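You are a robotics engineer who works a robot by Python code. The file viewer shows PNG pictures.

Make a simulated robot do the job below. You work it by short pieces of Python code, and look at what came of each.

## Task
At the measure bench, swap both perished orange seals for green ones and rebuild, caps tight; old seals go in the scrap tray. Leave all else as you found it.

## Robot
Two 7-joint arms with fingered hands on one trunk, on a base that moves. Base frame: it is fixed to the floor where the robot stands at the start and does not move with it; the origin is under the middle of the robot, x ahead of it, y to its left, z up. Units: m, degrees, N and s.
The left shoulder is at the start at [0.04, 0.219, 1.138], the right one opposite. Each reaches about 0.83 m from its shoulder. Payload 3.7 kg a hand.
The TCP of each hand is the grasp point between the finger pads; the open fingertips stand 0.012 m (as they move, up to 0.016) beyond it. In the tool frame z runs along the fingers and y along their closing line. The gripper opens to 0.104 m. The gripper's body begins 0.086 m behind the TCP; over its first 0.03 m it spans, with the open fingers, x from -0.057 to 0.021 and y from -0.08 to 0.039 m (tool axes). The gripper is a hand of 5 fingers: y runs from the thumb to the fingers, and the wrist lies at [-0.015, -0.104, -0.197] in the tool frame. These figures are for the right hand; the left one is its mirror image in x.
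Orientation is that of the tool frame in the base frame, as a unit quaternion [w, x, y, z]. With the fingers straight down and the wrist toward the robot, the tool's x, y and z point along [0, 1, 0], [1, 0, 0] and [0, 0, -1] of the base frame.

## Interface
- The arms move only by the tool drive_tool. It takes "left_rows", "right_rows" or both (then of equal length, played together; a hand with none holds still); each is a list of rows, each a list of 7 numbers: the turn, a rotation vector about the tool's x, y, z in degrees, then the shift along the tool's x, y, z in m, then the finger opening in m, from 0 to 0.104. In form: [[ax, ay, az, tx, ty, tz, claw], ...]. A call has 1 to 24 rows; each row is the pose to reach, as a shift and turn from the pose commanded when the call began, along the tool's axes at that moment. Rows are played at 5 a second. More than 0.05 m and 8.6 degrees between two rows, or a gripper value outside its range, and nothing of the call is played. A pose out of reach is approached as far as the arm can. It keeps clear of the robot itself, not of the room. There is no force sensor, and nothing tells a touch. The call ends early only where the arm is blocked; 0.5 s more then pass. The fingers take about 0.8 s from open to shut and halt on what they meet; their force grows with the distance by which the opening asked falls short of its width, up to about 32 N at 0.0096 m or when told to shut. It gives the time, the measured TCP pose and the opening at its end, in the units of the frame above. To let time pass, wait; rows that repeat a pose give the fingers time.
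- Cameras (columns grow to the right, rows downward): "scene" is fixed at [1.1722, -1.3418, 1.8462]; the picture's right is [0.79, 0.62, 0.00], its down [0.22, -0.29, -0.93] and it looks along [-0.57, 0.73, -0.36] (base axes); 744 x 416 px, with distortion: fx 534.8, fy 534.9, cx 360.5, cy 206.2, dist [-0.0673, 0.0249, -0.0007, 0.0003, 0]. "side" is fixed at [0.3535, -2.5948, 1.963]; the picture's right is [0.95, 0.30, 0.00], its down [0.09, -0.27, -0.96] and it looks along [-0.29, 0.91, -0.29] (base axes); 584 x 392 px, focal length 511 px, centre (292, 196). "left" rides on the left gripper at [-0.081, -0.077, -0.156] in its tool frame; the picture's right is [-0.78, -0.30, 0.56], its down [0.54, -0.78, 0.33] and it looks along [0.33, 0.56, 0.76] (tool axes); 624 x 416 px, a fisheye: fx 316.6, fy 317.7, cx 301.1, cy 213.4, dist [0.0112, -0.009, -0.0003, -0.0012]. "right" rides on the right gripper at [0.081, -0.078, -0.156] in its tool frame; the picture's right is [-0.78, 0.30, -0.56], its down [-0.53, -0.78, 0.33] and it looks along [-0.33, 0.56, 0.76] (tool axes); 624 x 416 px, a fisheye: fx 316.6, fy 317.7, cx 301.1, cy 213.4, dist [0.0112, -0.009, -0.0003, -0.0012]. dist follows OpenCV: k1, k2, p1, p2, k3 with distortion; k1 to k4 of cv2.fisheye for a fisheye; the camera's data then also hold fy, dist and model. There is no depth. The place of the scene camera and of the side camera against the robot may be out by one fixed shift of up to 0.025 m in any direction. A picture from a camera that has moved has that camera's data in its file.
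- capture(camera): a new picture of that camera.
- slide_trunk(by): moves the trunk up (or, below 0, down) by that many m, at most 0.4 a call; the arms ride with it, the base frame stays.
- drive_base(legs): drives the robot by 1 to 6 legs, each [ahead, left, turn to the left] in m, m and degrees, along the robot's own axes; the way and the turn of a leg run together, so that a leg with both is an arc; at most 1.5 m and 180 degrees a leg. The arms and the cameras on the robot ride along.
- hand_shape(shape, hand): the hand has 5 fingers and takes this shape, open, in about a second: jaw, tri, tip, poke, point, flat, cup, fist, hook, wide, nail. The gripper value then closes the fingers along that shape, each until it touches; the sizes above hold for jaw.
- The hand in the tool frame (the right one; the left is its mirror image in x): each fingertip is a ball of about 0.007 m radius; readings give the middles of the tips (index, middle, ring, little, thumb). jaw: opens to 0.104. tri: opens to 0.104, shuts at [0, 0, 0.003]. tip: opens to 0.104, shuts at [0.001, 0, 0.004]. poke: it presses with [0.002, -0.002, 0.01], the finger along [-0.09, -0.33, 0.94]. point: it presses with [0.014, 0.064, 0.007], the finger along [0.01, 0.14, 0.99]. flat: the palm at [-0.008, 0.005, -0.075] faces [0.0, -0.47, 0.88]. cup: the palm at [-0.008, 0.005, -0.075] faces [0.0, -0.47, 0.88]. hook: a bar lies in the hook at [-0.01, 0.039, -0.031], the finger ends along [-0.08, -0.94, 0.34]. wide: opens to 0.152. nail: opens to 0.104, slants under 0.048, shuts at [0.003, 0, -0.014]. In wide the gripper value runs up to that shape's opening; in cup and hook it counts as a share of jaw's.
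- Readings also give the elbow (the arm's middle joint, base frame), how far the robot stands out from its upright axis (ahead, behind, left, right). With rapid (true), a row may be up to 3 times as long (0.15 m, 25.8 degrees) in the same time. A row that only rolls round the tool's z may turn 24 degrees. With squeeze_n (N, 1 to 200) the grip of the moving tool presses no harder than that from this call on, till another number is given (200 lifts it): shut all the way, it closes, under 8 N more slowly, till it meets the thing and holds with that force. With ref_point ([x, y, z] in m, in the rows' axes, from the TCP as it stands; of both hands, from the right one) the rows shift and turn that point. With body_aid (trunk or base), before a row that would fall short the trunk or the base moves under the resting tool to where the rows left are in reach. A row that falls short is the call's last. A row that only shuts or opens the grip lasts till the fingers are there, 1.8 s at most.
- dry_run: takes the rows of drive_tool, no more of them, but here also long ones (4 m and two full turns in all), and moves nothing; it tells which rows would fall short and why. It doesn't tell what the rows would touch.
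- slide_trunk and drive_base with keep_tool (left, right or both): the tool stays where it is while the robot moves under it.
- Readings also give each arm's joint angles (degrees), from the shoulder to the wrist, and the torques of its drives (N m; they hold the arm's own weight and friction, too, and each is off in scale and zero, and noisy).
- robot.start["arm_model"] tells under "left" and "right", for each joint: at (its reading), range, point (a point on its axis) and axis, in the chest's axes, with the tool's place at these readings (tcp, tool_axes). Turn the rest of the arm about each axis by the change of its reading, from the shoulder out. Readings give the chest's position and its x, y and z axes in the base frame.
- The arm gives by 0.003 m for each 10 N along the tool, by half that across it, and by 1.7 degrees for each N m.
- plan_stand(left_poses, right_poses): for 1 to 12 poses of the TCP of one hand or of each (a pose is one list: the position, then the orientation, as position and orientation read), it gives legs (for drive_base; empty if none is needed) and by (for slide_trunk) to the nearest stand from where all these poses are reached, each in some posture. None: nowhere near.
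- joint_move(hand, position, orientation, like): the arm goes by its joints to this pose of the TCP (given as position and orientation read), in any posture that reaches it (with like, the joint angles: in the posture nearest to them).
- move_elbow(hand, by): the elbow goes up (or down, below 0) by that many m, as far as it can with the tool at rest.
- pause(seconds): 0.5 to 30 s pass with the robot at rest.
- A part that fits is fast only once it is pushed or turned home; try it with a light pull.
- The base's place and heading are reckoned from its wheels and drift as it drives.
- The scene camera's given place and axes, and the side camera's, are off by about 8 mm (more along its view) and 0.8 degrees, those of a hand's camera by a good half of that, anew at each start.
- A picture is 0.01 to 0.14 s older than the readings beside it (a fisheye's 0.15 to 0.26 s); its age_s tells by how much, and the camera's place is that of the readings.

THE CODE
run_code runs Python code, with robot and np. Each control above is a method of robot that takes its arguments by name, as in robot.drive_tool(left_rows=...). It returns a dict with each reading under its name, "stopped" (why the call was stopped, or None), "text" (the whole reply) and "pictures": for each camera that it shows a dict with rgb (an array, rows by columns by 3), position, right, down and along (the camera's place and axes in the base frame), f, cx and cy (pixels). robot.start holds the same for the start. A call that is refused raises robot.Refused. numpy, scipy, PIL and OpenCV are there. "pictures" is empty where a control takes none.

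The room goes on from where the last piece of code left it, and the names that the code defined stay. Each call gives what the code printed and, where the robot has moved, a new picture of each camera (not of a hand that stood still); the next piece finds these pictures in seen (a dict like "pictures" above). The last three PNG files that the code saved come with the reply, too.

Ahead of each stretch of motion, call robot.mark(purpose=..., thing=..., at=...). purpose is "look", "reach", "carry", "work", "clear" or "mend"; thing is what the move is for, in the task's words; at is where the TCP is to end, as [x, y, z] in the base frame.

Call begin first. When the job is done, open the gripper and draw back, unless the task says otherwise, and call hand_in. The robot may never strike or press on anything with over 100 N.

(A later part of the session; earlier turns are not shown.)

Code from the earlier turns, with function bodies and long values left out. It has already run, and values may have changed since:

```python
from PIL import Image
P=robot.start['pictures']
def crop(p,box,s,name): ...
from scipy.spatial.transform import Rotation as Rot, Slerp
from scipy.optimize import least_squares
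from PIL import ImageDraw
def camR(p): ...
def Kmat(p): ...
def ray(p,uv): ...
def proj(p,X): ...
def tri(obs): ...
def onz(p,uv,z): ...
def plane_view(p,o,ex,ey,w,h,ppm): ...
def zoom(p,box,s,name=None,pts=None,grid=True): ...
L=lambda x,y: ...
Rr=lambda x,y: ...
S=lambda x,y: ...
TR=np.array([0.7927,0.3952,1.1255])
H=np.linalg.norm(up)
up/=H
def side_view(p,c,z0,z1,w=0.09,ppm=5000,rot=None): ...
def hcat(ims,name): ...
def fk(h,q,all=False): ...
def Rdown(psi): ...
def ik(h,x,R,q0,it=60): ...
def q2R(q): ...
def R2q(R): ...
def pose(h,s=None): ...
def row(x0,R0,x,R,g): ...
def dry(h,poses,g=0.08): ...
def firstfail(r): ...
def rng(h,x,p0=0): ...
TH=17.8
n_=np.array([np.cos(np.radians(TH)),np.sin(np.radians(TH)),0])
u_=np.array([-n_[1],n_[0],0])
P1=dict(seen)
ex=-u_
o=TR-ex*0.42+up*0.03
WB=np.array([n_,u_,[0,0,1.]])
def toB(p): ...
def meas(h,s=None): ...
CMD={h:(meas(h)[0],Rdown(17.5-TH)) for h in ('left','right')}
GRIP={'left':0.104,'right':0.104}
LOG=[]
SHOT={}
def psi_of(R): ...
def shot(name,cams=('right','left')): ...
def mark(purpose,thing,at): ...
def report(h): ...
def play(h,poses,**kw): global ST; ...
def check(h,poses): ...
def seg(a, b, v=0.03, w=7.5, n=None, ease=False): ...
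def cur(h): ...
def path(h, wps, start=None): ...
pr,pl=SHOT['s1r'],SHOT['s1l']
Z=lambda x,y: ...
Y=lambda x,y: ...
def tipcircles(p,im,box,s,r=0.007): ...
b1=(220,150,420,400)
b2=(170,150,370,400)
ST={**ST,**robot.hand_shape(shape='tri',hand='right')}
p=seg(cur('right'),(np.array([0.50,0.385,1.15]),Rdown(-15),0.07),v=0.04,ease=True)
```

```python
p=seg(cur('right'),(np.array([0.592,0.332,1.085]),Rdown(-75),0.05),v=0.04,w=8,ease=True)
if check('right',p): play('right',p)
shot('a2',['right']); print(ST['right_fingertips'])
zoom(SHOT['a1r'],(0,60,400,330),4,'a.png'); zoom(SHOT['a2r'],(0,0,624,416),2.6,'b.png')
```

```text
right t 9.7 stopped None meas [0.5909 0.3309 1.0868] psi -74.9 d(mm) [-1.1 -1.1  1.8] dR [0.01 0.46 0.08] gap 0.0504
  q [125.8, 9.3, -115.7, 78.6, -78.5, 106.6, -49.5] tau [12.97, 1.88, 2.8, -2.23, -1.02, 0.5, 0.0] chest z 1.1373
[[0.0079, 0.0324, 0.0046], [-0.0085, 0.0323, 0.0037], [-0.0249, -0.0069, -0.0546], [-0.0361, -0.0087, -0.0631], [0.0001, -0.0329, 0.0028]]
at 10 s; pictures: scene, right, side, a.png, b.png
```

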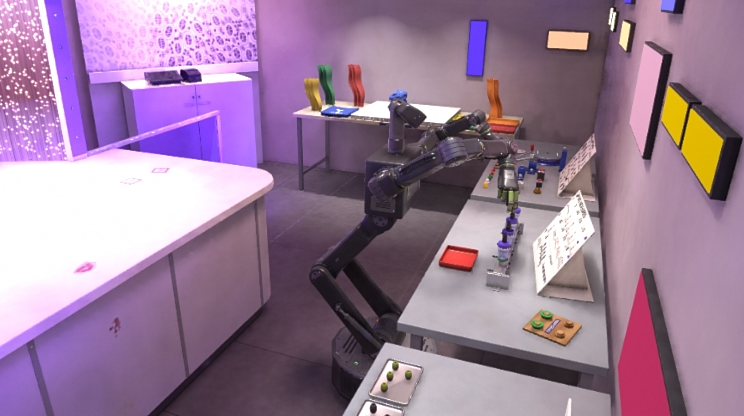

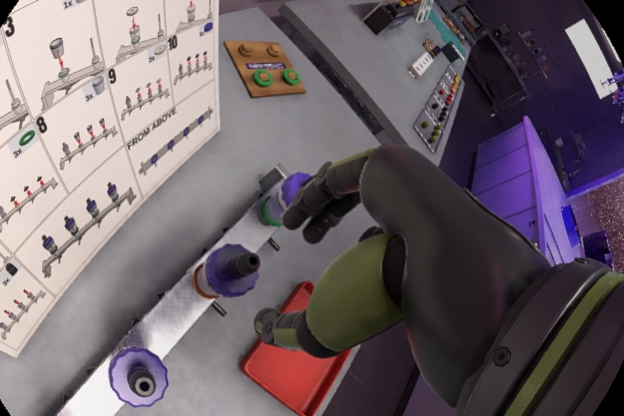

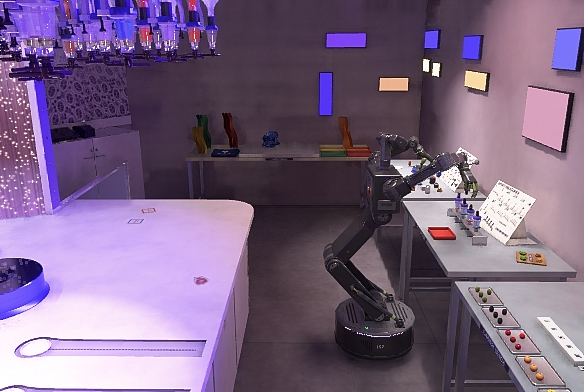

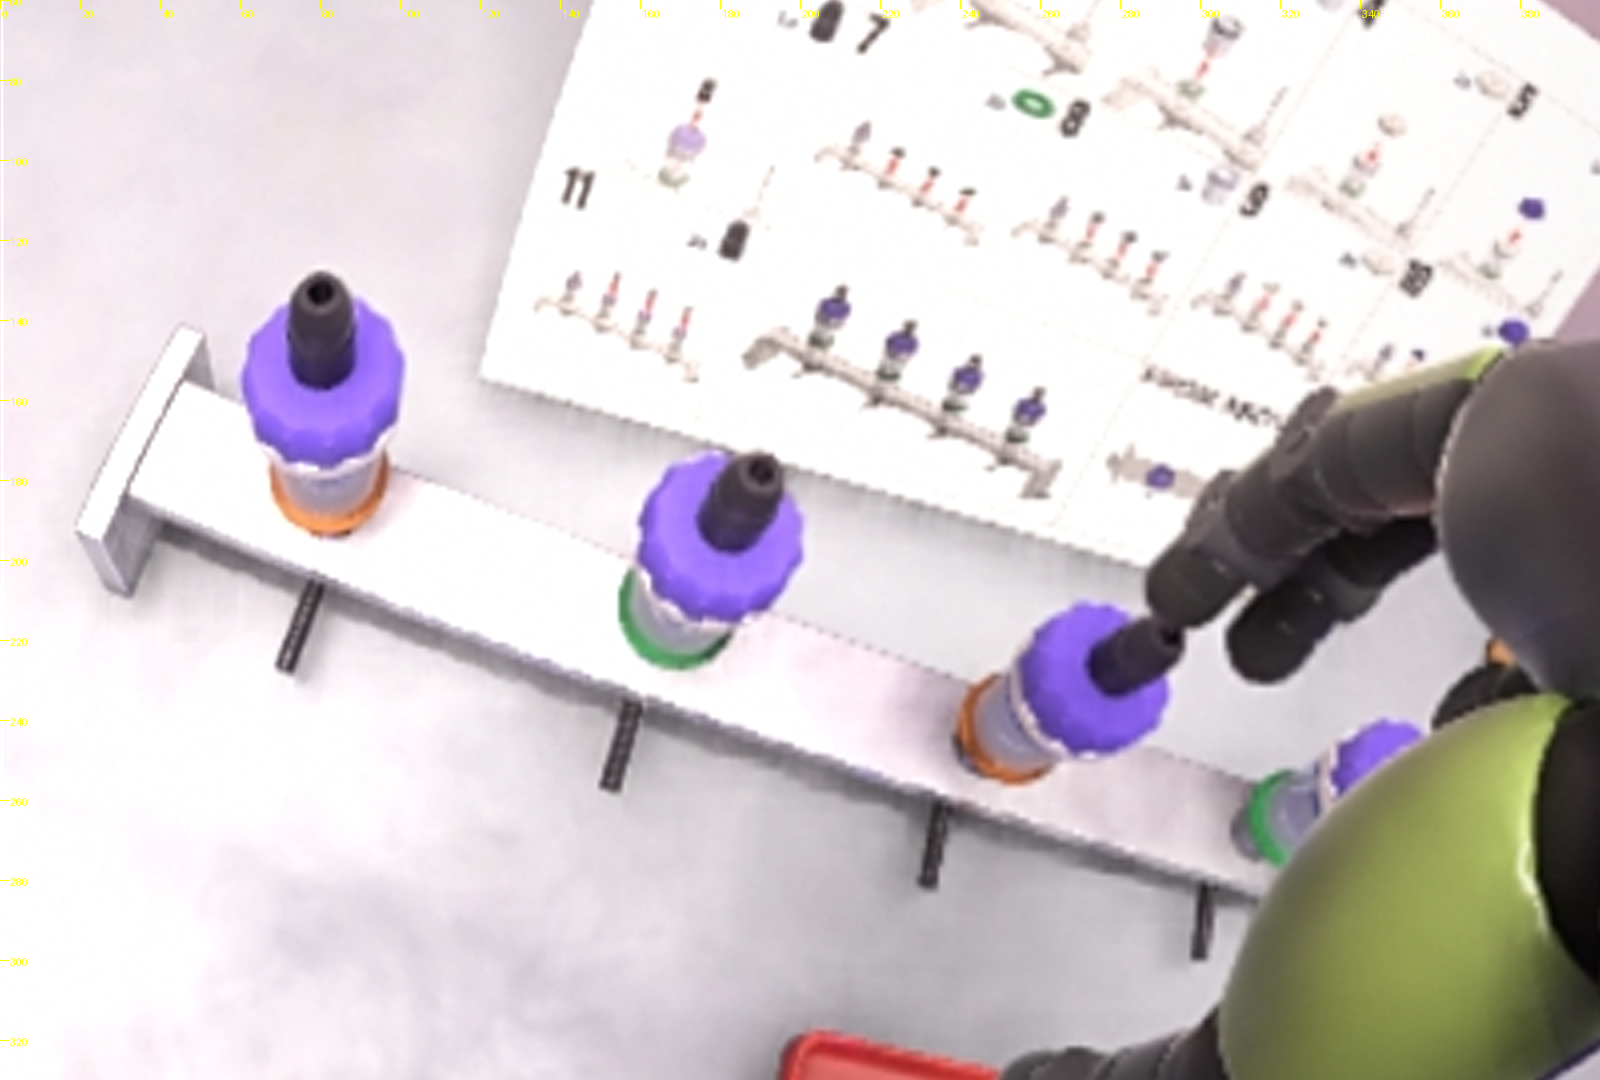

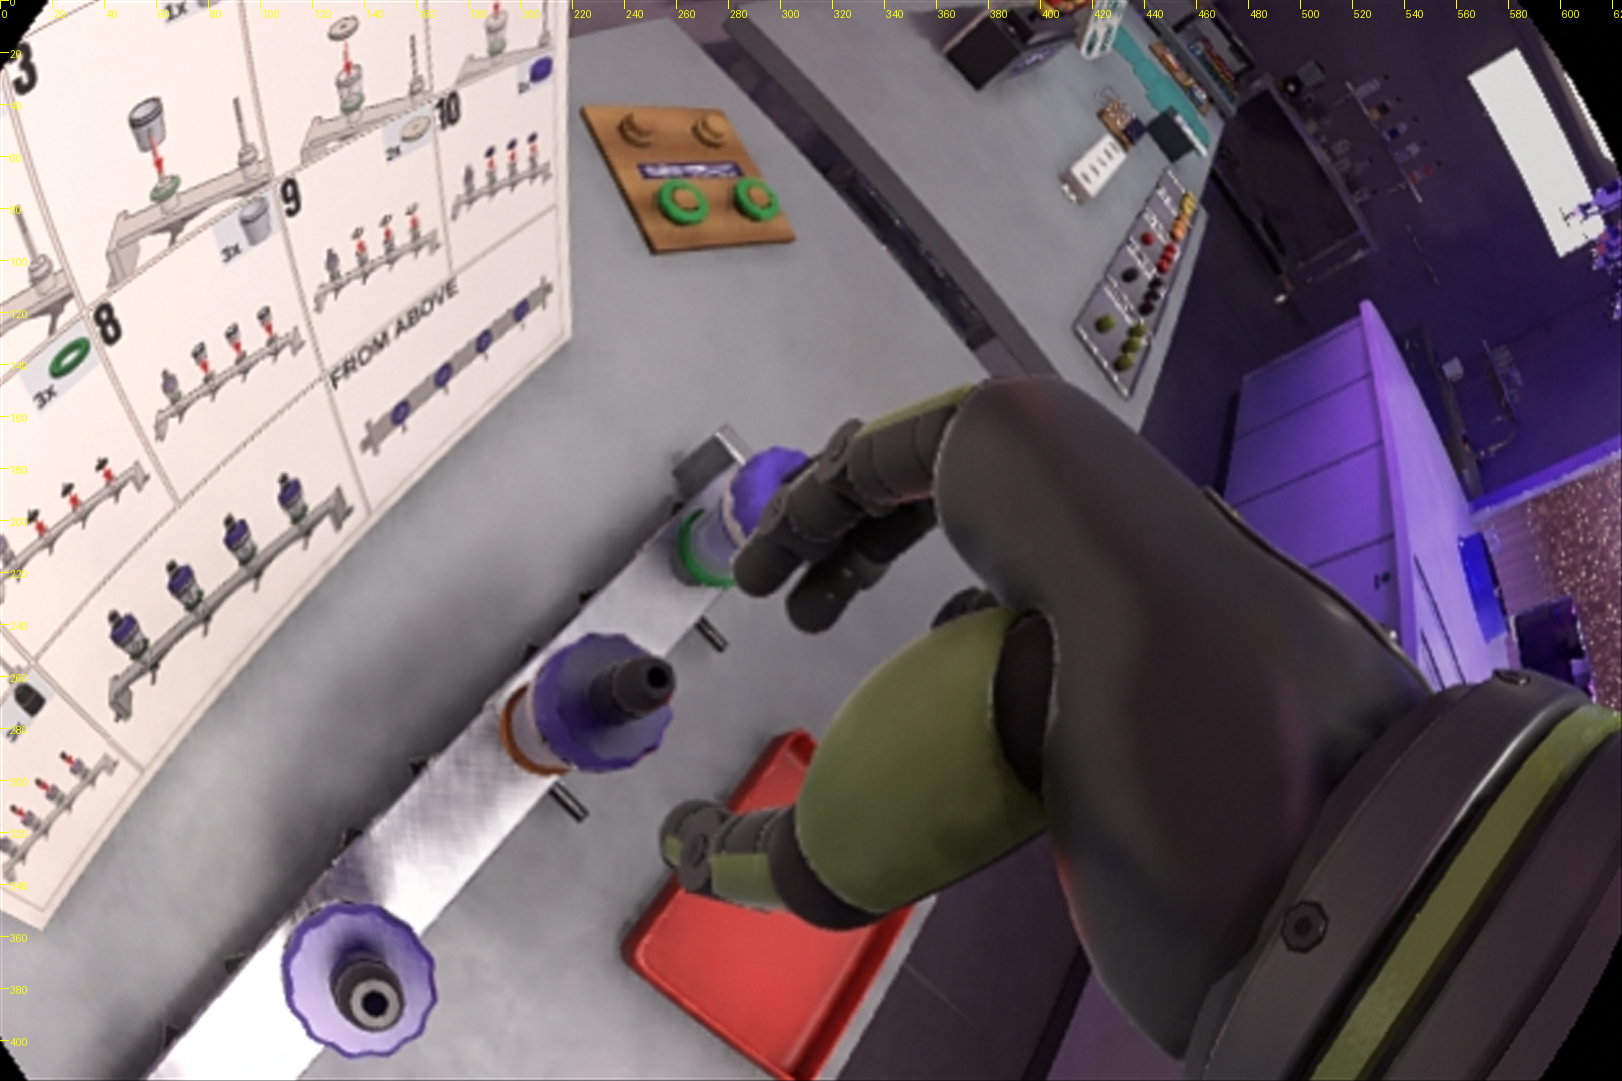

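```python
zoom(SHOT['a2r'],(0,0,230,170),7,'a.png'); zoom(SHOT['a2r'],(90,220,320,416),7,'b.png')
ex=np.array([0,-1.,0]); upB=np.array([0.51,0,0.86]); o=np.array([0.735+0.51*0.32,0.58,0.875+0.86*0.32])
Image.fromarray(plane_view(SHOT['a1r'],o,ex,-upB,0.45,0.35,3600)).save('c.png')
```

```text
at 10 s; pictures: a.png, b.png, c.png
```

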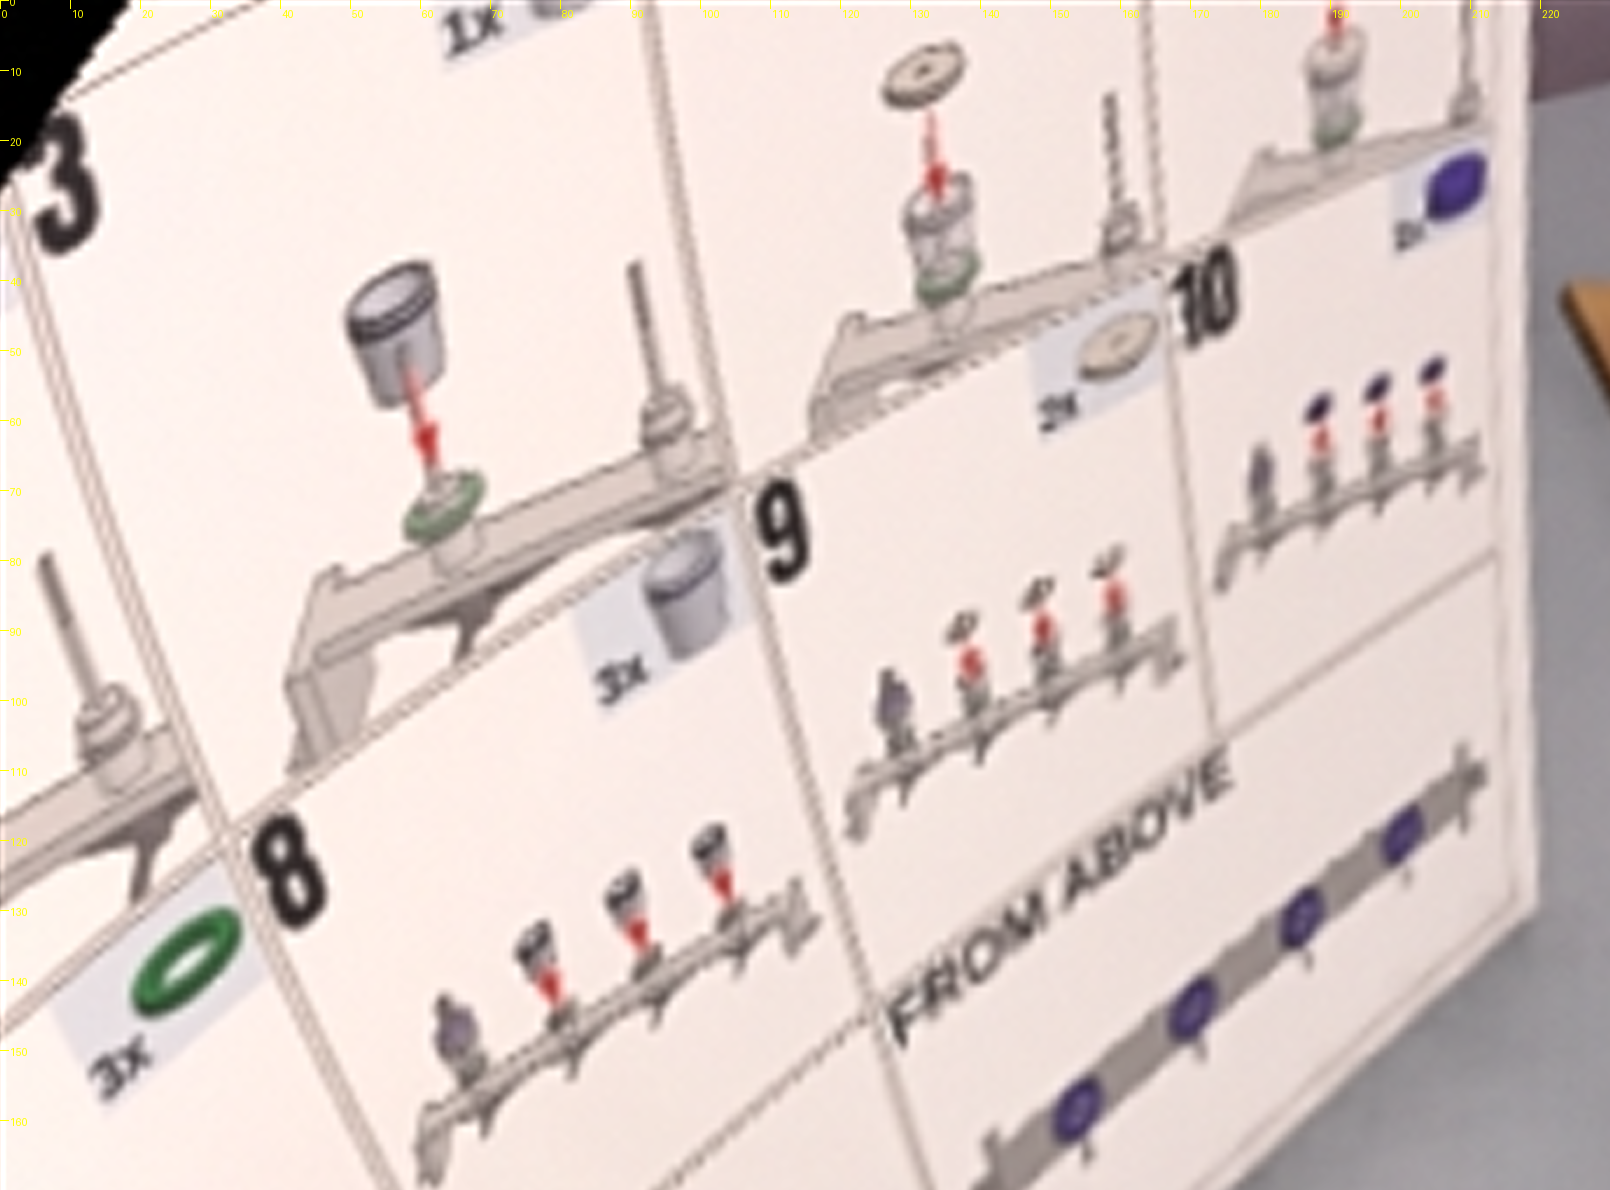

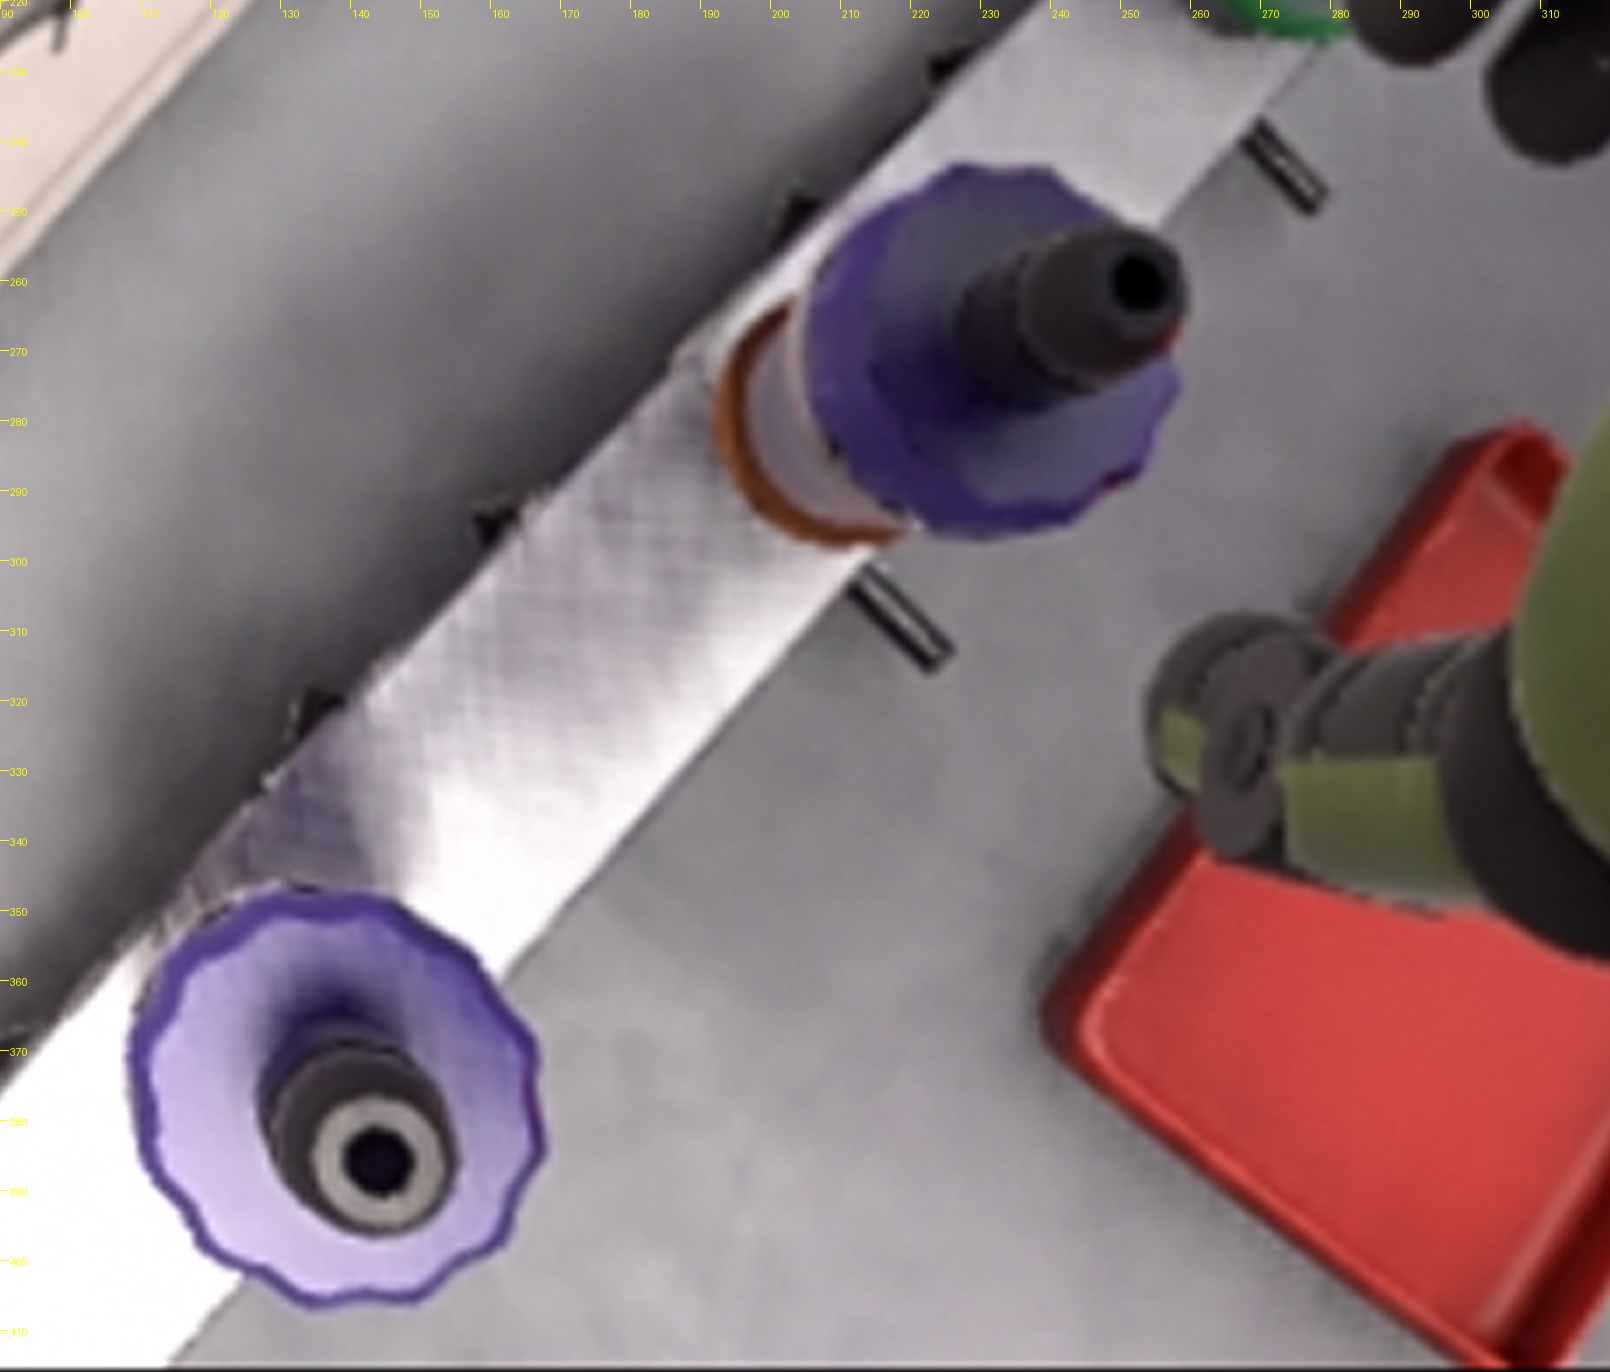

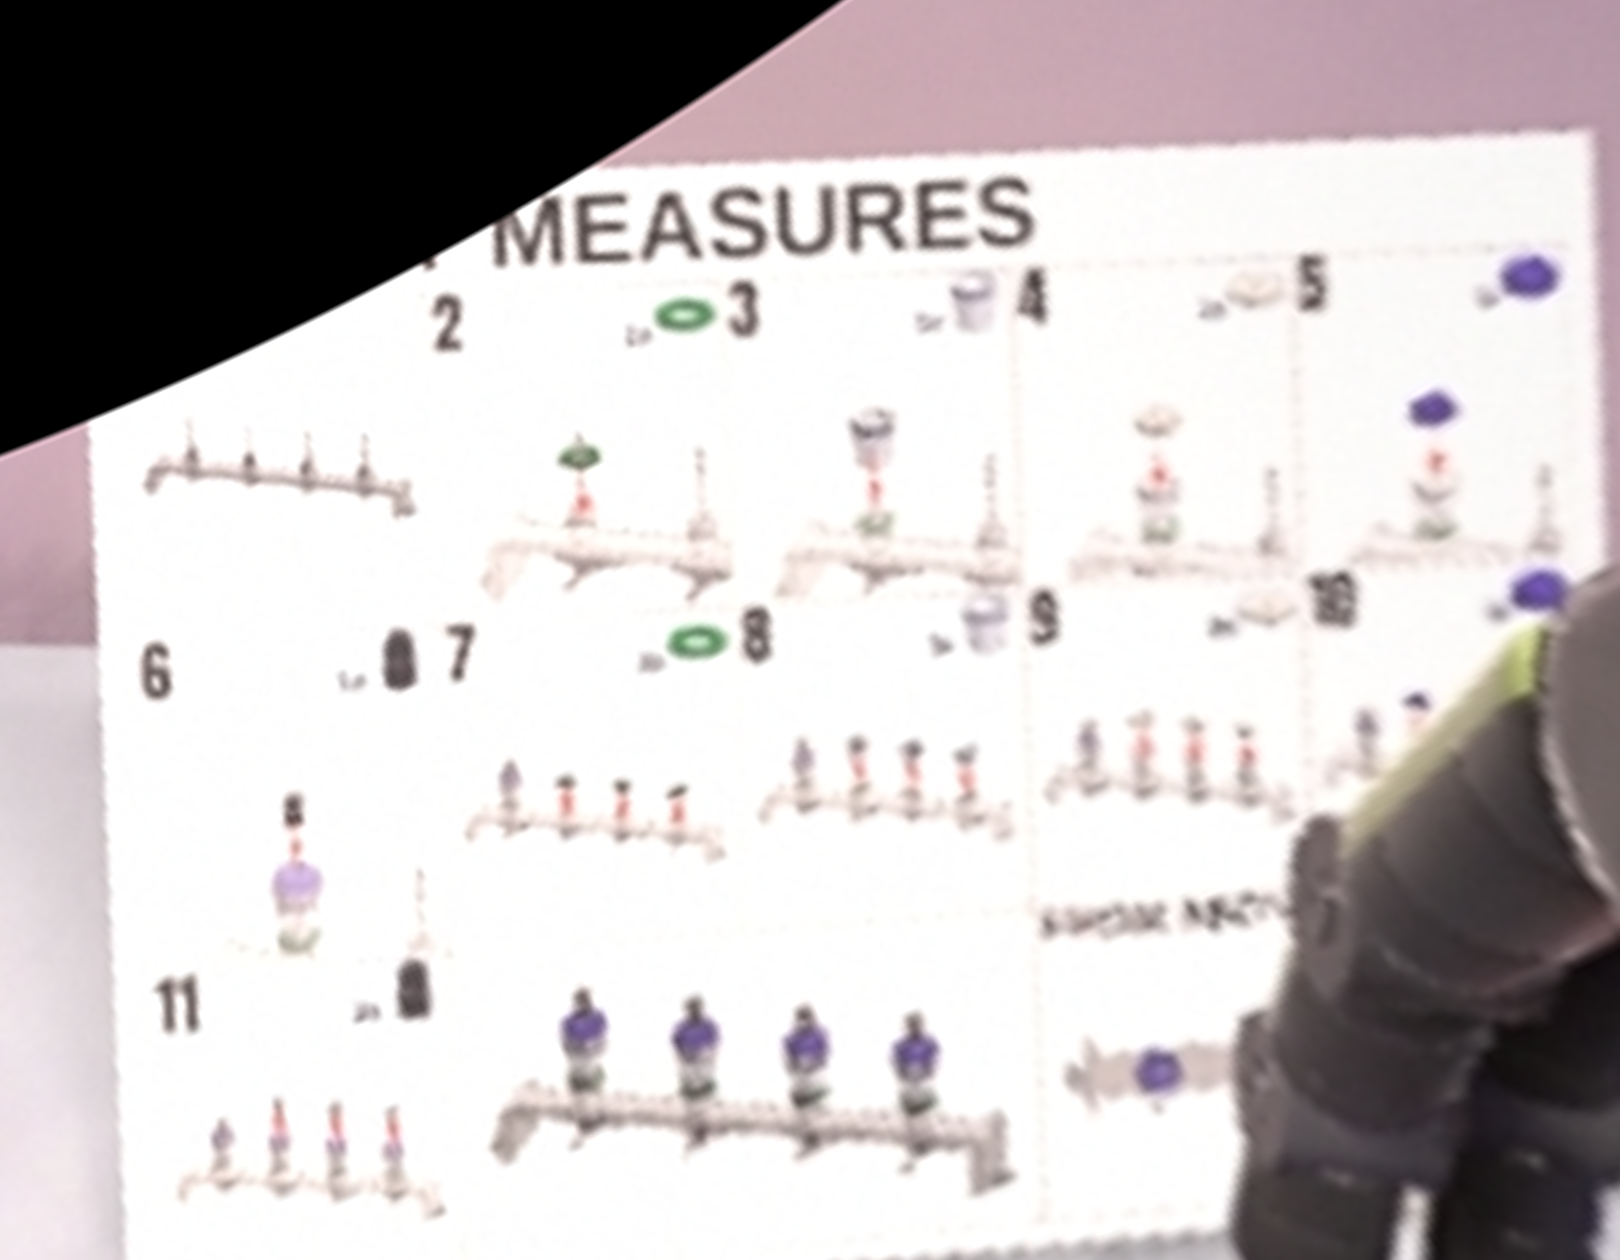

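```python
# nominal mounts from the pictures
def mount_of(p):
    x,R=p['meas']; return R.T@(p['position']-x), camR(p)@R
for k in ['s1r','a1r','a2r','s1l']: print(k,mount_of(SHOT[k])[0],mount_of(SHOT[k])[1].ravel())
MNT0={'right':tuple(np.mean([mount_of(SHOT[k])[i] for k in ['s1r','a1r','a2r']],0) for i in (0,1)),'left':mount_of(SHOT['s1l'])}
for c in ('left','right'):
    p=toB(P[c]); p['cam']=c; p['meas']=meas(c,robot.start); p['old']=True; SHOT['s0'+c[0]]=p
A=lambda x,y:(x/4,60+y/4); B7=lambda x,y:(90+x/7,220+y/7); C7=lambda x,y:(x/7,y/7); D=lambda x,y:(x/2.6,y/2.6)
OBS={'a1r':dict(tip1=A(320,290),tip2=A(759,468),lever1=A(285,668),lever2=A(610,787),lever3=A(928,884),lever4=A(1200,956),cBL=A(481,379),green7=A(1033,103),sp6=A(825,20),sp11=A(734,241),fa1=A(1160,476),f1=A(834,311),f2=A(902,345),f3=A(966,378),f4=A(1029,412),c5=A(1532,208),i10=A(1514,331),plateF=A(100,537)),
'a2r':dict(tip2=B7(379,1162),tip3=B7(1137,281),lever3=B7(941,662),lever4=B7(1318,203),green7=C7(187,962),i10=C7(1456,187),fa1=C7(1078,1108),fa2=C7(1193,1012),fa3=C7(1302,920),fa4=C7(1401,833),cBR=C7(1537,912),f1=D(124,630),f2=D(181,581),f3=D(237,534),f4=D(291,494),cBL=D(42,928),sp11=D(29,699),g1=D(683,199),g2=D(760,196),p1=D(638,124),p2=D(711,124),brd1=D(654,252),brd2=D(796,239)),
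's1r':dict(tip1=Z(469,524),tip2=Z(801,775),lever1=Z(257,872),lever2=Z(538,1060),lever3=Z(805,1237),green7=Z(1043,541),sp6=Z(880,425),sp11=Z(747,605),f1=Z(821,690),f2=Z(874,738),f3=Z(927,785),cBR=Z(1230,1120),screw=Z(110,658),plateF=Z(112,694)),
's1l':dict(tip1=Y(631,77),lever1=Y(792,752),lever2=Y(1098,522),screw=Y(371,862),plateF=Y(505,830),cBL=Y(490,412)),
's0r':dict(tip4=Rr(320,135),tip3=Rr(85,68),g1=Rr(819,297),g2=Rr(921,374),p1=Rr(882,245),p2=Rr(978,313),brd1=Rr(735,318),brd2=Rr(927,460),lever4=Rr(260,470),lever3=Rr(50,398),cBR=Rr(553,268),fa2=Rr(397,144),fa3=Rr(448,157),fa4=Rr(502,171),f2=Rr(149,55),f3=Rr(191,72),f4=Rr(237,89)),
's0l':dict(tip4=L(657,385),tip3=L(445,625),g1=L(819,146),g2=L(902,93),p1=L(771,100),p2=L(850,55),brd1=L(812,210),brd2=L(970,112),lever4=L(852,594),lever3=L(686,766),lever1=L(397,1018),cBR=L(728,328),fa1=L(548,456),fa2=L(579,414),fa3=L(609,375),fa4=L(639,335),i10=L(501,176),c5=L(400,160),f4=L(432,572),f3=L(397,606))}
CAL={'right':np.zeros(6),'left':np.zeros(6)}; DP={}; ODO=np.zeros(3); PT={}
def cam(k,cal=None,dp=None,odo=None):
    p=SHOT[k]; c=p['cam']; cal=CAL[c] if cal is None else cal; dp=DP.get(k,np.zeros(6)) if dp is None else dp
    x,R=p['meas']; x=x+dp[:3]; R=Rot.from_rotvec(dp[3:]).as_matrix()@R
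    if p.get('old'):
        o=ODO if odo is None else odo; Q=Rot.from_rotvec([0,0,o[2]]).as_matrix(); x=Q@x+[o[0],o[1],0]; R=Q@R
    t,M=MNT0[c]; M=M@Rot.from_rotvec(cal[3:]).as_matrix().T@R.T
    q=dict(p); q['position']=x+R@(t+cal[:3]); q['right'],q['down'],q['along']=M; q['tool']=(x,R); return q
def BA(sp=0.0006,sr=0.12,verbose=True,extra=None):
    global ODO
    ks=list(OBS); names=sorted({n for k in ks for n in OBS[k] if sum(n in OBS[j] for j in ks)>1})
    for nme in names:
        if nme not in PT: PT[nme]=tri([(cam(k),OBS[k][nme]) for k in ks if nme in OBS[k]])[0]
    ix={nme:i for i,nme in enumerate(names)}
    I={k:np.array([ix[m] for m in OBS[k] if m in ix]) for k in ks}; U={k:np.array([OBS[k][m] for m in OBS[k] if m in ix]) for k in ks}
    v0=np.r_[CAL['right'],CAL['left'],ODO,np.concatenate([DP.get(k,np.zeros(6)) for k in ks]),np.concatenate([PT[m] for m in names])]
    def un(v): return {'right':v[:6],'left':v[6:12]},v[12:15],v[15:15+6*len(ks)].reshape(-1,6),v[15+6*len(ks):].reshape(-1,3)
    def f(v):
        cal,odo,dp,X=un(v); r=[]
        for j,k in enumerate(ks): r.append(((proj(cam(k,cal[SHOT[k]['cam']],dp[j],odo),X[I[k]])-U[k])/(0.4 if k[-1]=='r' else 0.6)).ravel())
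        for c in cal: r+= [cal[c][:3]/0.004,cal[c][3:]/np.radians(0.45)]
        r+=[odo/0.05,(dp[:,:3]/sp).ravel(),(dp[:,3:]/np.radians(sr)).ravel()]
        if extra: r.append(extra(lambda m:X[ix[m]],cal))
        return np.concatenate(r)
    s=least_squares(f,v0,loss='soft_l1',f_scale=2,x_scale=0.001,max_nfev=25); cal,ODO,dp,X=un(s.x)
    CAL.update(cal); DP.update(dict(zip(ks,dp))); PT.update(dict(zip(names,X)))
    sd=np.sqrt(np.diag(np.linalg.inv(s.jac.T@s.jac)))
    if verbose:
        for i,c in enumerate(('right','left')): print(c,(CAL[c][:3]*1000).round(1),np.degrees(CAL[c][3:]).round(2),'sd',(sd[6*i:6*i+3]*1000).round(1),np.degrees(sd[6*i+3:6*i+6]).round(2))
        print('odo',ODO,'cost',s.cost)
        for k in ks:
            e=proj(cam(k),X[I[k]])-U[k]; print(k,'rms %.2f'%np.sqrt((e**2).mean()),(DP[k][:3]*1000).round(1),np.degrees(DP[k][3:]).round(2),[(names[i],ee.round(1)) for i,ee in zip(I[k],e) if abs(ee).max()>1.2])
    return dict(zip(names,sd[15+6*len(ks):].reshape(-1,3)))
sd=BA()
for m in ['tip1','tip2','tip3','tip4','lever1','lever2','lever3','lever4','g1','g2','p1','p2','brd1','brd2','screw','plateF','cBL','cBR']: print(m,PT[m],(sd[m]*1000).round(1))
```

```text
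s1r [ 0.0814 -0.0766 -0.1548] [-0.7764  0.2969 -0.556  -0.535  -0.7768  0.3322 -0.3333  0.5554  0.7619]
a1r [ 0.0812 -0.0774 -0.1556] [-0.7774  0.2926 -0.5568 -0.532  -0.7782  0.3338 -0.3356  0.5557  0.7606]
a2r [ 0.081  -0.0763 -0.155 ] [-0.7771  0.2954 -0.5558 -0.5334 -0.7778  0.3324 -0.3341  0.5547  0.762 ]
s1l [-0.0789 -0.0743 -0.1548] [-0.7772 -0.2969  0.5548  0.5343 -0.7771  0.3326  0.3324  0.555   0.7626]
right [-6.4  1.9  0.4] [-0.12 -0.09  0.39] sd [2.  1.5 2.9] [0.15 0.14 0.26]
left [-2.3 -3.  -0.3] [-0.07 -0.18  0.12] sd [2.9 2.4 2.9] [0.21 0.19 0.29]
odo [-0.006   0.0045 -0.004 ] cost 197.8231919612514
a1r rms 0.25 [ 0.3 -0.1  0.1] [ 0.02 -0.05 -0.21] []
a2r rms 0.26 [-0.1  0.1 -0.4] [0.1  0.07 0.16] []
s1r rms 0.26 [0.2 0.1 0.2] [ 0.04 -0.06 -0.03] []
s1l rms 0.40 [-0.4 -0.2 -0.2] [-0.01  0.06 -0.06] []
s0r rms 0.26 [-0.4 -0.1  0.1] [-0.03  0.    0.03] []
s0l rms 3.99 [0.4 0.1 0.2] [-0.02 -0.07  0.05] [('p2', array([-1.4, -0.3])), ('f4', array([ 12.3, -12.9])), ('f3', array([ 12.2, -12.6]))]
tip1 [0.6071 0.5552 1.0309] [1.9 2.1 3.3]
tip2 [0.6031 0.4353 1.0301] [1.6 1.5 3.4]
tip3 [0.5994 0.3148 1.0287] [1.4 1.2 3.4]
tip4 [0.5939 0.1942 1.0318] [2.1 1.5 3.7]
lever1 [0.5604 0.5561 0.8752] [1.9 2.  3.8]
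lever2 [0.5562 0.4366 0.8761] [1.7 1.6 4.2]
lever3 [0.5518 0.3166 0.8763] [1.3 1.1 3.9]
lever4 [0.5485 0.1965 0.8757] [1.3 1.3 4. ]
g1 [ 0.7685 -0.0317  0.8738] [2.8 2.8 4.2]
g2 [ 0.7408 -0.0995  0.8758] [2.8 3.1 4.3]
p1 [ 0.8396 -0.0589  0.87  ] [3.3 3.3 4.4]
p2 [ 0.8147 -0.127   0.8699] [3.3 3.5 4.4]
brd1 [0.7509 0.0074 0.8543] [2.6 2.6 4.3]
brd2 [ 0.6994 -0.1188  0.8584] [2.8 3.1 4.4]
screw [0.6096 0.6489 0.8568] [2.8 2.5 4.7]
plateF [0.5749 0.6317 0.8955] [2.3 2.4 3.9]
cBL [0.6982 0.5299 0.8546] [2.4 2.2 4.1]
cBR [0.7337 0.1137 0.8584] [2.3 2.1 4.2]
at 10 s; pictures: none, as the robot has not moved
```

```python
OBS['s0l'].pop('f4'); OBS['s0l']['f3']=L(432,572); OBS['s0l']['f2']=L(397,606)
sd=BA()
def tipim(k,box,s,idx=(0,1,4)):
    p=cam(k); p['meas']=p['tool']; p['tips']=p['tips'][list(idx)]; return tipcircles(p,zoom(p,box,s),box,s)
hcat([tipim(k,(230,170,350,390),4.5) for k in ('s1r','a1r','a2r')],'a.png')
for m in ['tip1','tip2','tip3','tip4']: print(m,PT[m],(sd[m]*1000).round(1))
```

```text
right [-5.1  1.8  0.8] [-0.11 -0.15  0.42] sd [1.9 1.5 2.9] [0.15 0.14 0.27]
left [-2.7 -3.7 -0.8] [-0.04 -0.03 -0.01] sd [2.9 2.5 2.9] [0.21 0.18 0.29]
odo [-0.0063  0.0035 -0.0044] cost 38.318558864871534
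a1r rms 0.22 [ 0.2 -0.2  0.2] [ 0.01 -0.06 -0.2 ] []
a2r rms 0.22 [-0.1  0.2 -0.4] [0.11 0.06 0.15] []
s1r rms 0.25 [0.3 0.2 0.1] [ 0.06 -0.05 -0.03] []
s1l rms 0.38 [-0.3 -0.1 -0.2] [ 0.01  0.06 -0.04] []
s0r rms 0.24 [-0.3 -0.   0.1] [-0.06  0.01  0.03] []
s0l rms 0.39 [0.3 0.  0.2] [-0.02 -0.07  0.04] [('p2', array([-1.2, -0.4]))]
tip1 [0.6071 0.556  1.0304] [1.9 2.1 3.3]
tip2 [0.604  0.4359 1.0283] [1.5 1.5 3.4]
tip3 [0.6002 0.3148 1.0274] [1.3 1.2 3.4]
tip4 [0.5941 0.1937 1.0309] [2.2 1.5 3.7]
at 10 s; pictures: a.png
```

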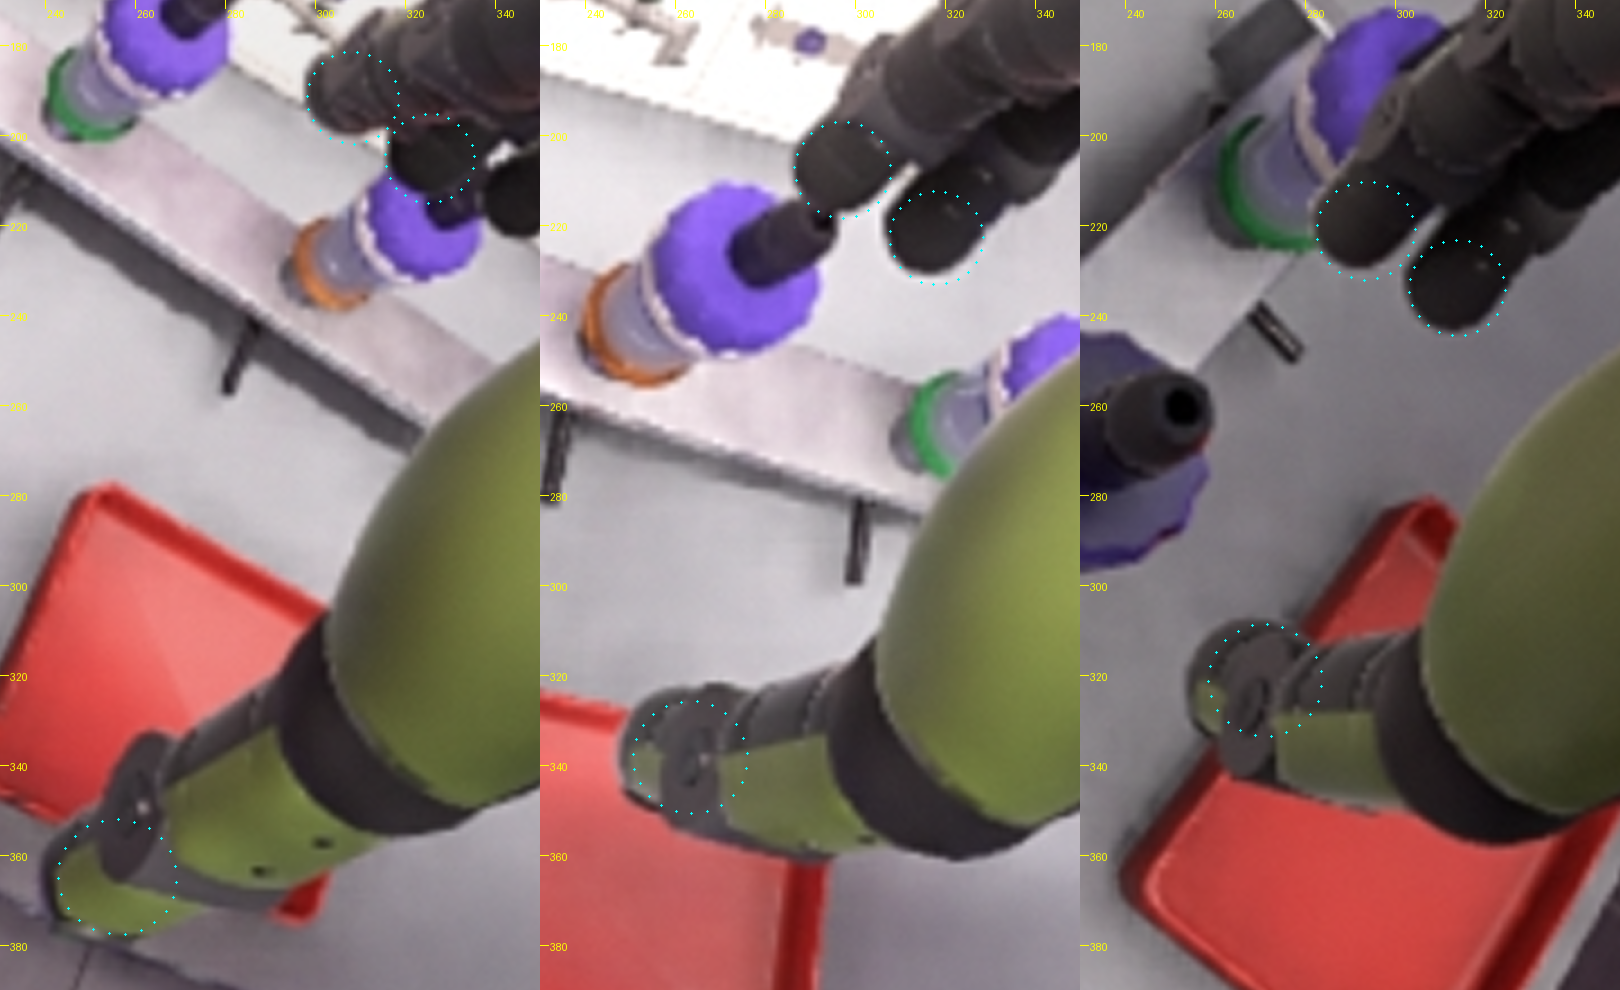

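```python
T45=lambda x,y,o:(230+(x-o)/4.5,170+y/4.5)
TIPOBS=[('s1r',0,T45(350,94,0)),('s1r',1,T45(428,155,0)),('a1r',0,T45(842,165,540)),('a1r',1,T45(932,230,540)),('a2r',0,T45(1363,223,1080)),('a2r',1,T45(1454,284,1080)),
('s1l',0,(281.3,189.5)),('s1l',1,(263.0,201.8)),('s1l',2,(242.5,210.8))]
def extra(X,cal):
    r=[]
    for k,i,uv in TIPOBS:
        p=cam(k,cal[SHOT[k]['cam']]); x,R=p['tool']; r+=list((proj(p,x+R@p['tips'][i])-uv)/1.5)
    for s in ('tip','lever'):
        t=[X(s+str(i)) for i in (1,2,3,4)]
        r+=list((t[0]-2*t[1]+t[2])/0.0004)+list((t[1]-2*t[2]+t[3])/0.0004)+[(t[0][2]-t[3][2])/0.0005]
    r+=[(X('g1')[2]-X('g2')[2])/0.0005,(X('p1')[2]-X('p2')[2])/0.0005,(X('p1')[2]-X('g1')[2])/0.001,(X('brd1')[2]-X('brd2')[2])/0.0005,(X('cBL')[2]-X('cBR')[2])/0.001]
    return np.array(r)
sd=BA(extra=extra)
for m in ['tip1','tip2','tip3','tip4','lever1','lever3','g1','g2','p1','p2','brd1','brd2','screw','plateF','cBL','cBR']: print(m,PT[m],(sd[m]*1000).round(1))
def circ(c,r,z,n=40): a=np.linspace(0,2*np.pi,n,endpoint=False); return np.c_[c[0]+r*np.cos(a),c[1]+r*np.sin(a),np.full(n,z)]
def over(k,c,zc,circles,half=45,s=9,n=40):
    p=cam(k) if isinstance(k,str) else k; q=proj(p,[c[0],c[1],zc]).round().astype(int)
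    pts=np.concatenate([circ(c,r,z,n) for r,z in circles]) if circles else None
    return zoom(p,(q[0]-half,q[1]-half,q[0]+half,q[1]+half),s,pts=pts)
zt=PT['tip3'][2]
model=[(0.005,zt),(0.008,zt-0.032),(0.021,zt-0.032),(0.021,zt-0.046),(0.0195,zt-0.092),(0.011,zt-0.118)]
hcat([over('a2r',PT['tip3'],0.98,model,50,6),over('a1r',PT['tip1'],0.98,model,50,6),over('a2r',PT['tip2'],1.0,model,50,6)],'a.png')
hcat([over('s0r',PT['tip4'],0.975,model,40,7),over('s0r',PT['tip3'],0.975,model,40,7),over('s1l',PT['tip1'],0.975,model,50,6)],'b.png')
```

```text
right [-7.4  1.5  1.4] [ 0.05 -0.13 -0.05] sd [0.7 0.9 0.9] [0.13 0.11 0.16]
left [-3.9 -7.8  1. ] [ 0.01 -0.17 -0.44] sd [1.2 1.2 1.2] [0.2  0.15 0.2 ]
odo [-0.0013  0.0054 -0.0063] cost 56.858175684600894
a1r rms 0.22 [ 0.1  0.  -0. ] [ 0.06 -0.09 -0.17] []
a2r rms 0.29 [-0.1  0.3 -0.5] [0.11 0.07 0.16] []
s1r rms 0.26 [ 0.2 -0.1  0.1] [ 0.03 -0.04 -0.04] []
s1l rms 0.41 [-0.2 -0.2 -0.2] [-0.03  0.02 -0.03] []
s0r rms 0.29 [-0.5 -0.   0.1] [-0.07  0.04  0.05] []
s0l rms 0.44 [0.5 0.  0.6] [ 0.02 -0.06  0.05] [('p2', array([-1.4, -0.4]))]
tip1 [0.605  0.556  1.0288] [1.  0.8 1.3]
tip2 [0.6018 0.4359 1.0286] [0.7 0.7 1.2]
tip3 [0.5989 0.3158 1.0284] [0.7 0.9 1.3]
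tip4 [0.5961 0.1958 1.0286] [0.9 1.2 1.3]
lever1 [0.5573 0.5566 0.8751] [1.1 0.9 1.7]
lever3 [0.5514 0.3173 0.8751] [0.8 0.9 1.7]
g1 [ 0.7704 -0.0291  0.8713] [1.6 2.1 2.2]
g2 [ 0.7442 -0.098   0.8717] [1.8 2.3 2.2]
p1 [ 0.841  -0.0549  0.8685] [1.9 2.4 2.3]
p2 [ 0.8166 -0.1233  0.8682] [2.  2.6 2.3]
brd1 [0.7517 0.0108 0.8536] [1.6 2.  2.3]
brd2 [ 0.703  -0.1176  0.854 ] [1.9 2.3 2.3]
screw [0.606  0.6495 0.8555] [2.  1.1 3.1]
plateF [0.5715 0.6321 0.8944] [1.5 1.  2.2]
cBL [0.6955 0.5315 0.8545] [1.3 1.1 2. ]
cBR [0.7348 0.1156 0.8555] [1.3 1.7 2. ]
at 10 s; pictures: a.png, b.png
```

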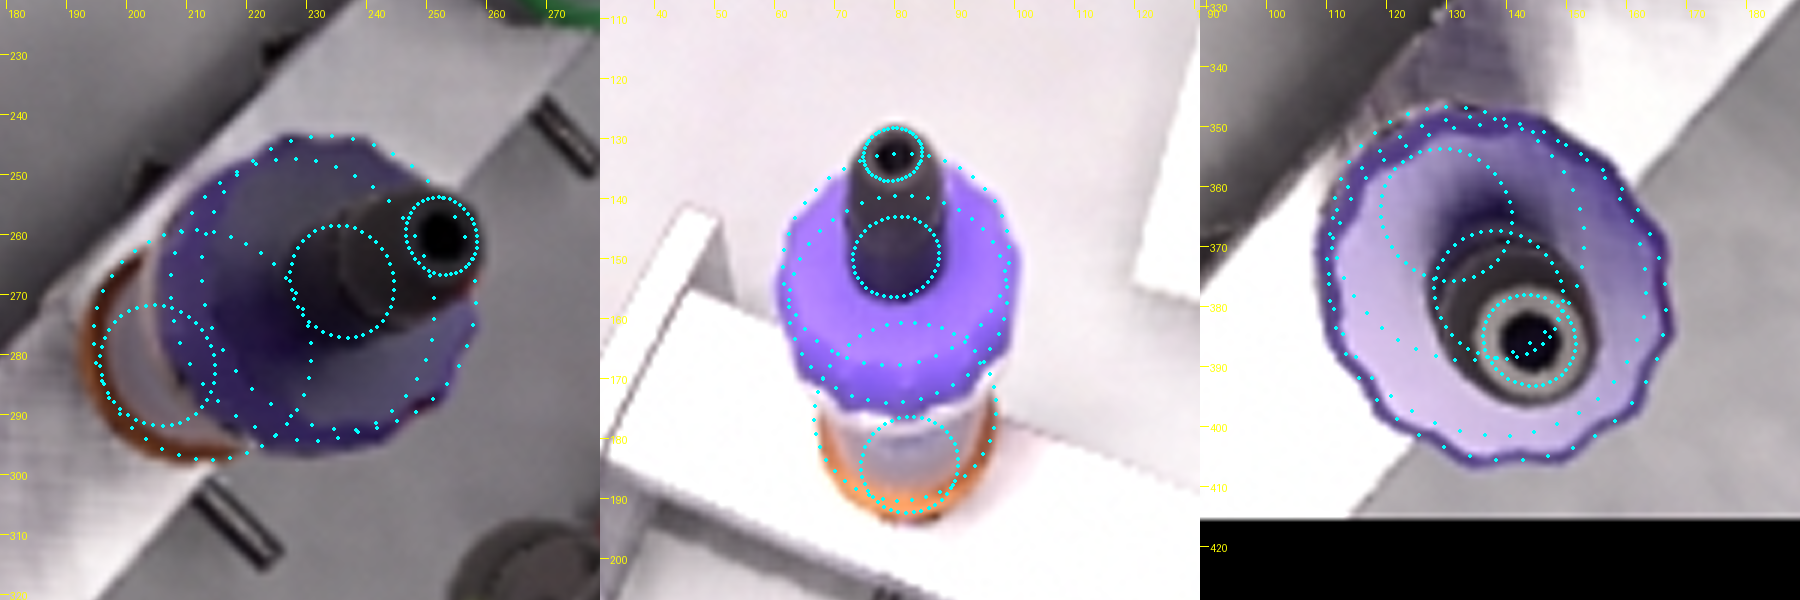

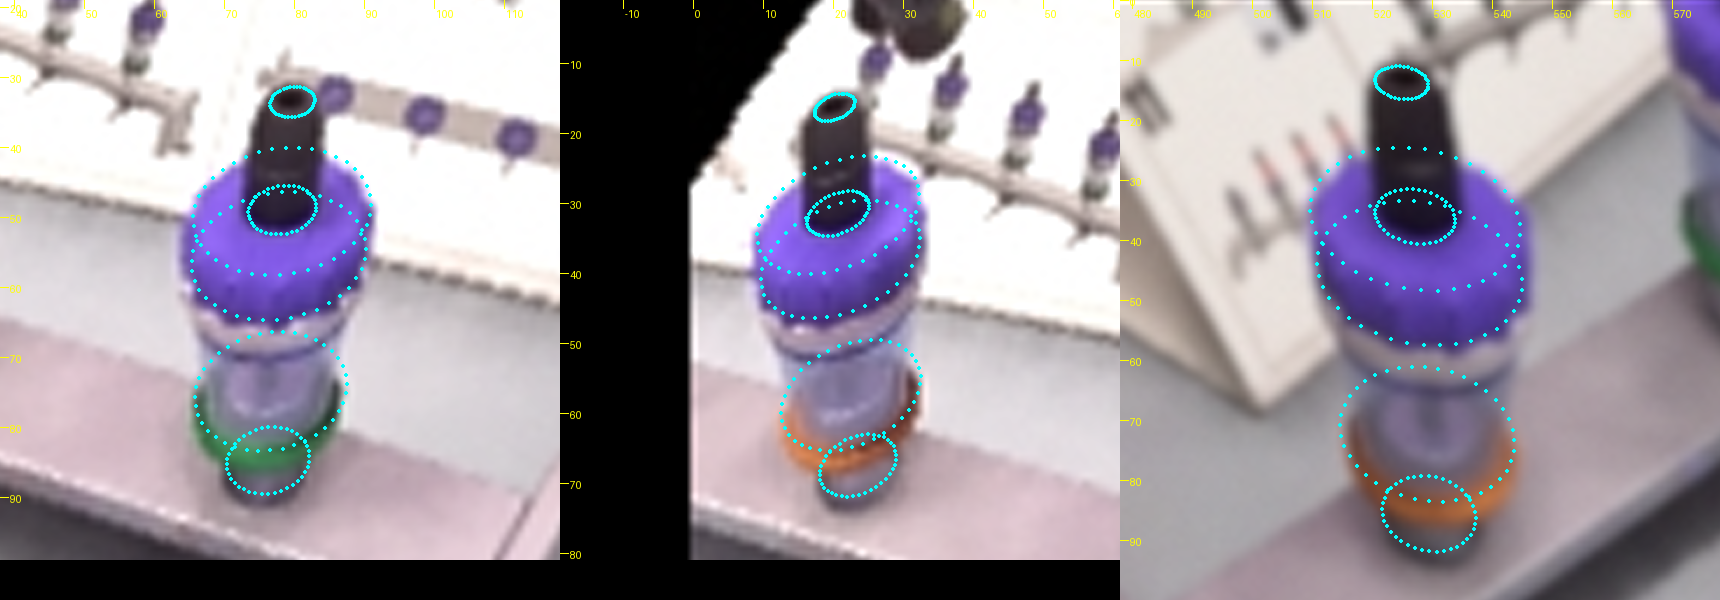

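```python
M3=PT['tip3'][:2].copy(); M1=PT['tip1'][:2].copy()
OFF={'right':np.array([-0.0010,-0.0012,0.0008]),'left':np.zeros(3)}   # true minus commanded
def at(h,c,z,ps,dy=0.0013,dx=0.0):
    R=Rdown(ps); return np.array([c[0],c[1],z])-R[:,1]*dy-R[:,0]*dx-OFF[h]
g=at('right',M3,1.016,-75)
mark('reach','black spout of the third measure',g)
p=path('right',[(g+[0,0,0.035],Rdown(-75),0.045,0.02),(g,Rdown(-75),0.04,0.012)])
play('right',p); shot('a3',['right']); print(ST['right_fingertips'])
model=[(0.0055,1.0285),(0.0085,0.994),(0.022,0.993),(0.022,0.981),(0.0198,0.931)]
hcat([over('a3r',M3,1.0,model,70,7),over('a3r',PT['tip2'],1.01,model,50,7)],'a.png')
```

```text
right t 11.3 stopped None meas [0.5982 0.3179 1.0162] psi -74.8 d(mm) [-1.4 -0.3  1. ] dR [0.01 0.34 0.19] gap 0.0392
  q [120.3, 10.9, -120.0, 83.5, -82.0, 99.6, -44.4] tau [12.6, 0.97, 3.01, -2.31, -0.81, 0.61, -0.01] chest z 1.1376
[[0.0076, 0.0269, 0.0033], [-0.0098, 0.0275, 0.0044], [-0.0249, -0.0069, -0.0546], [-0.0361, -0.0087, -0.0631], [0.0001, -0.0284, 0.0035]]
at 11 s; pictures: scene, right, side, a.png
```

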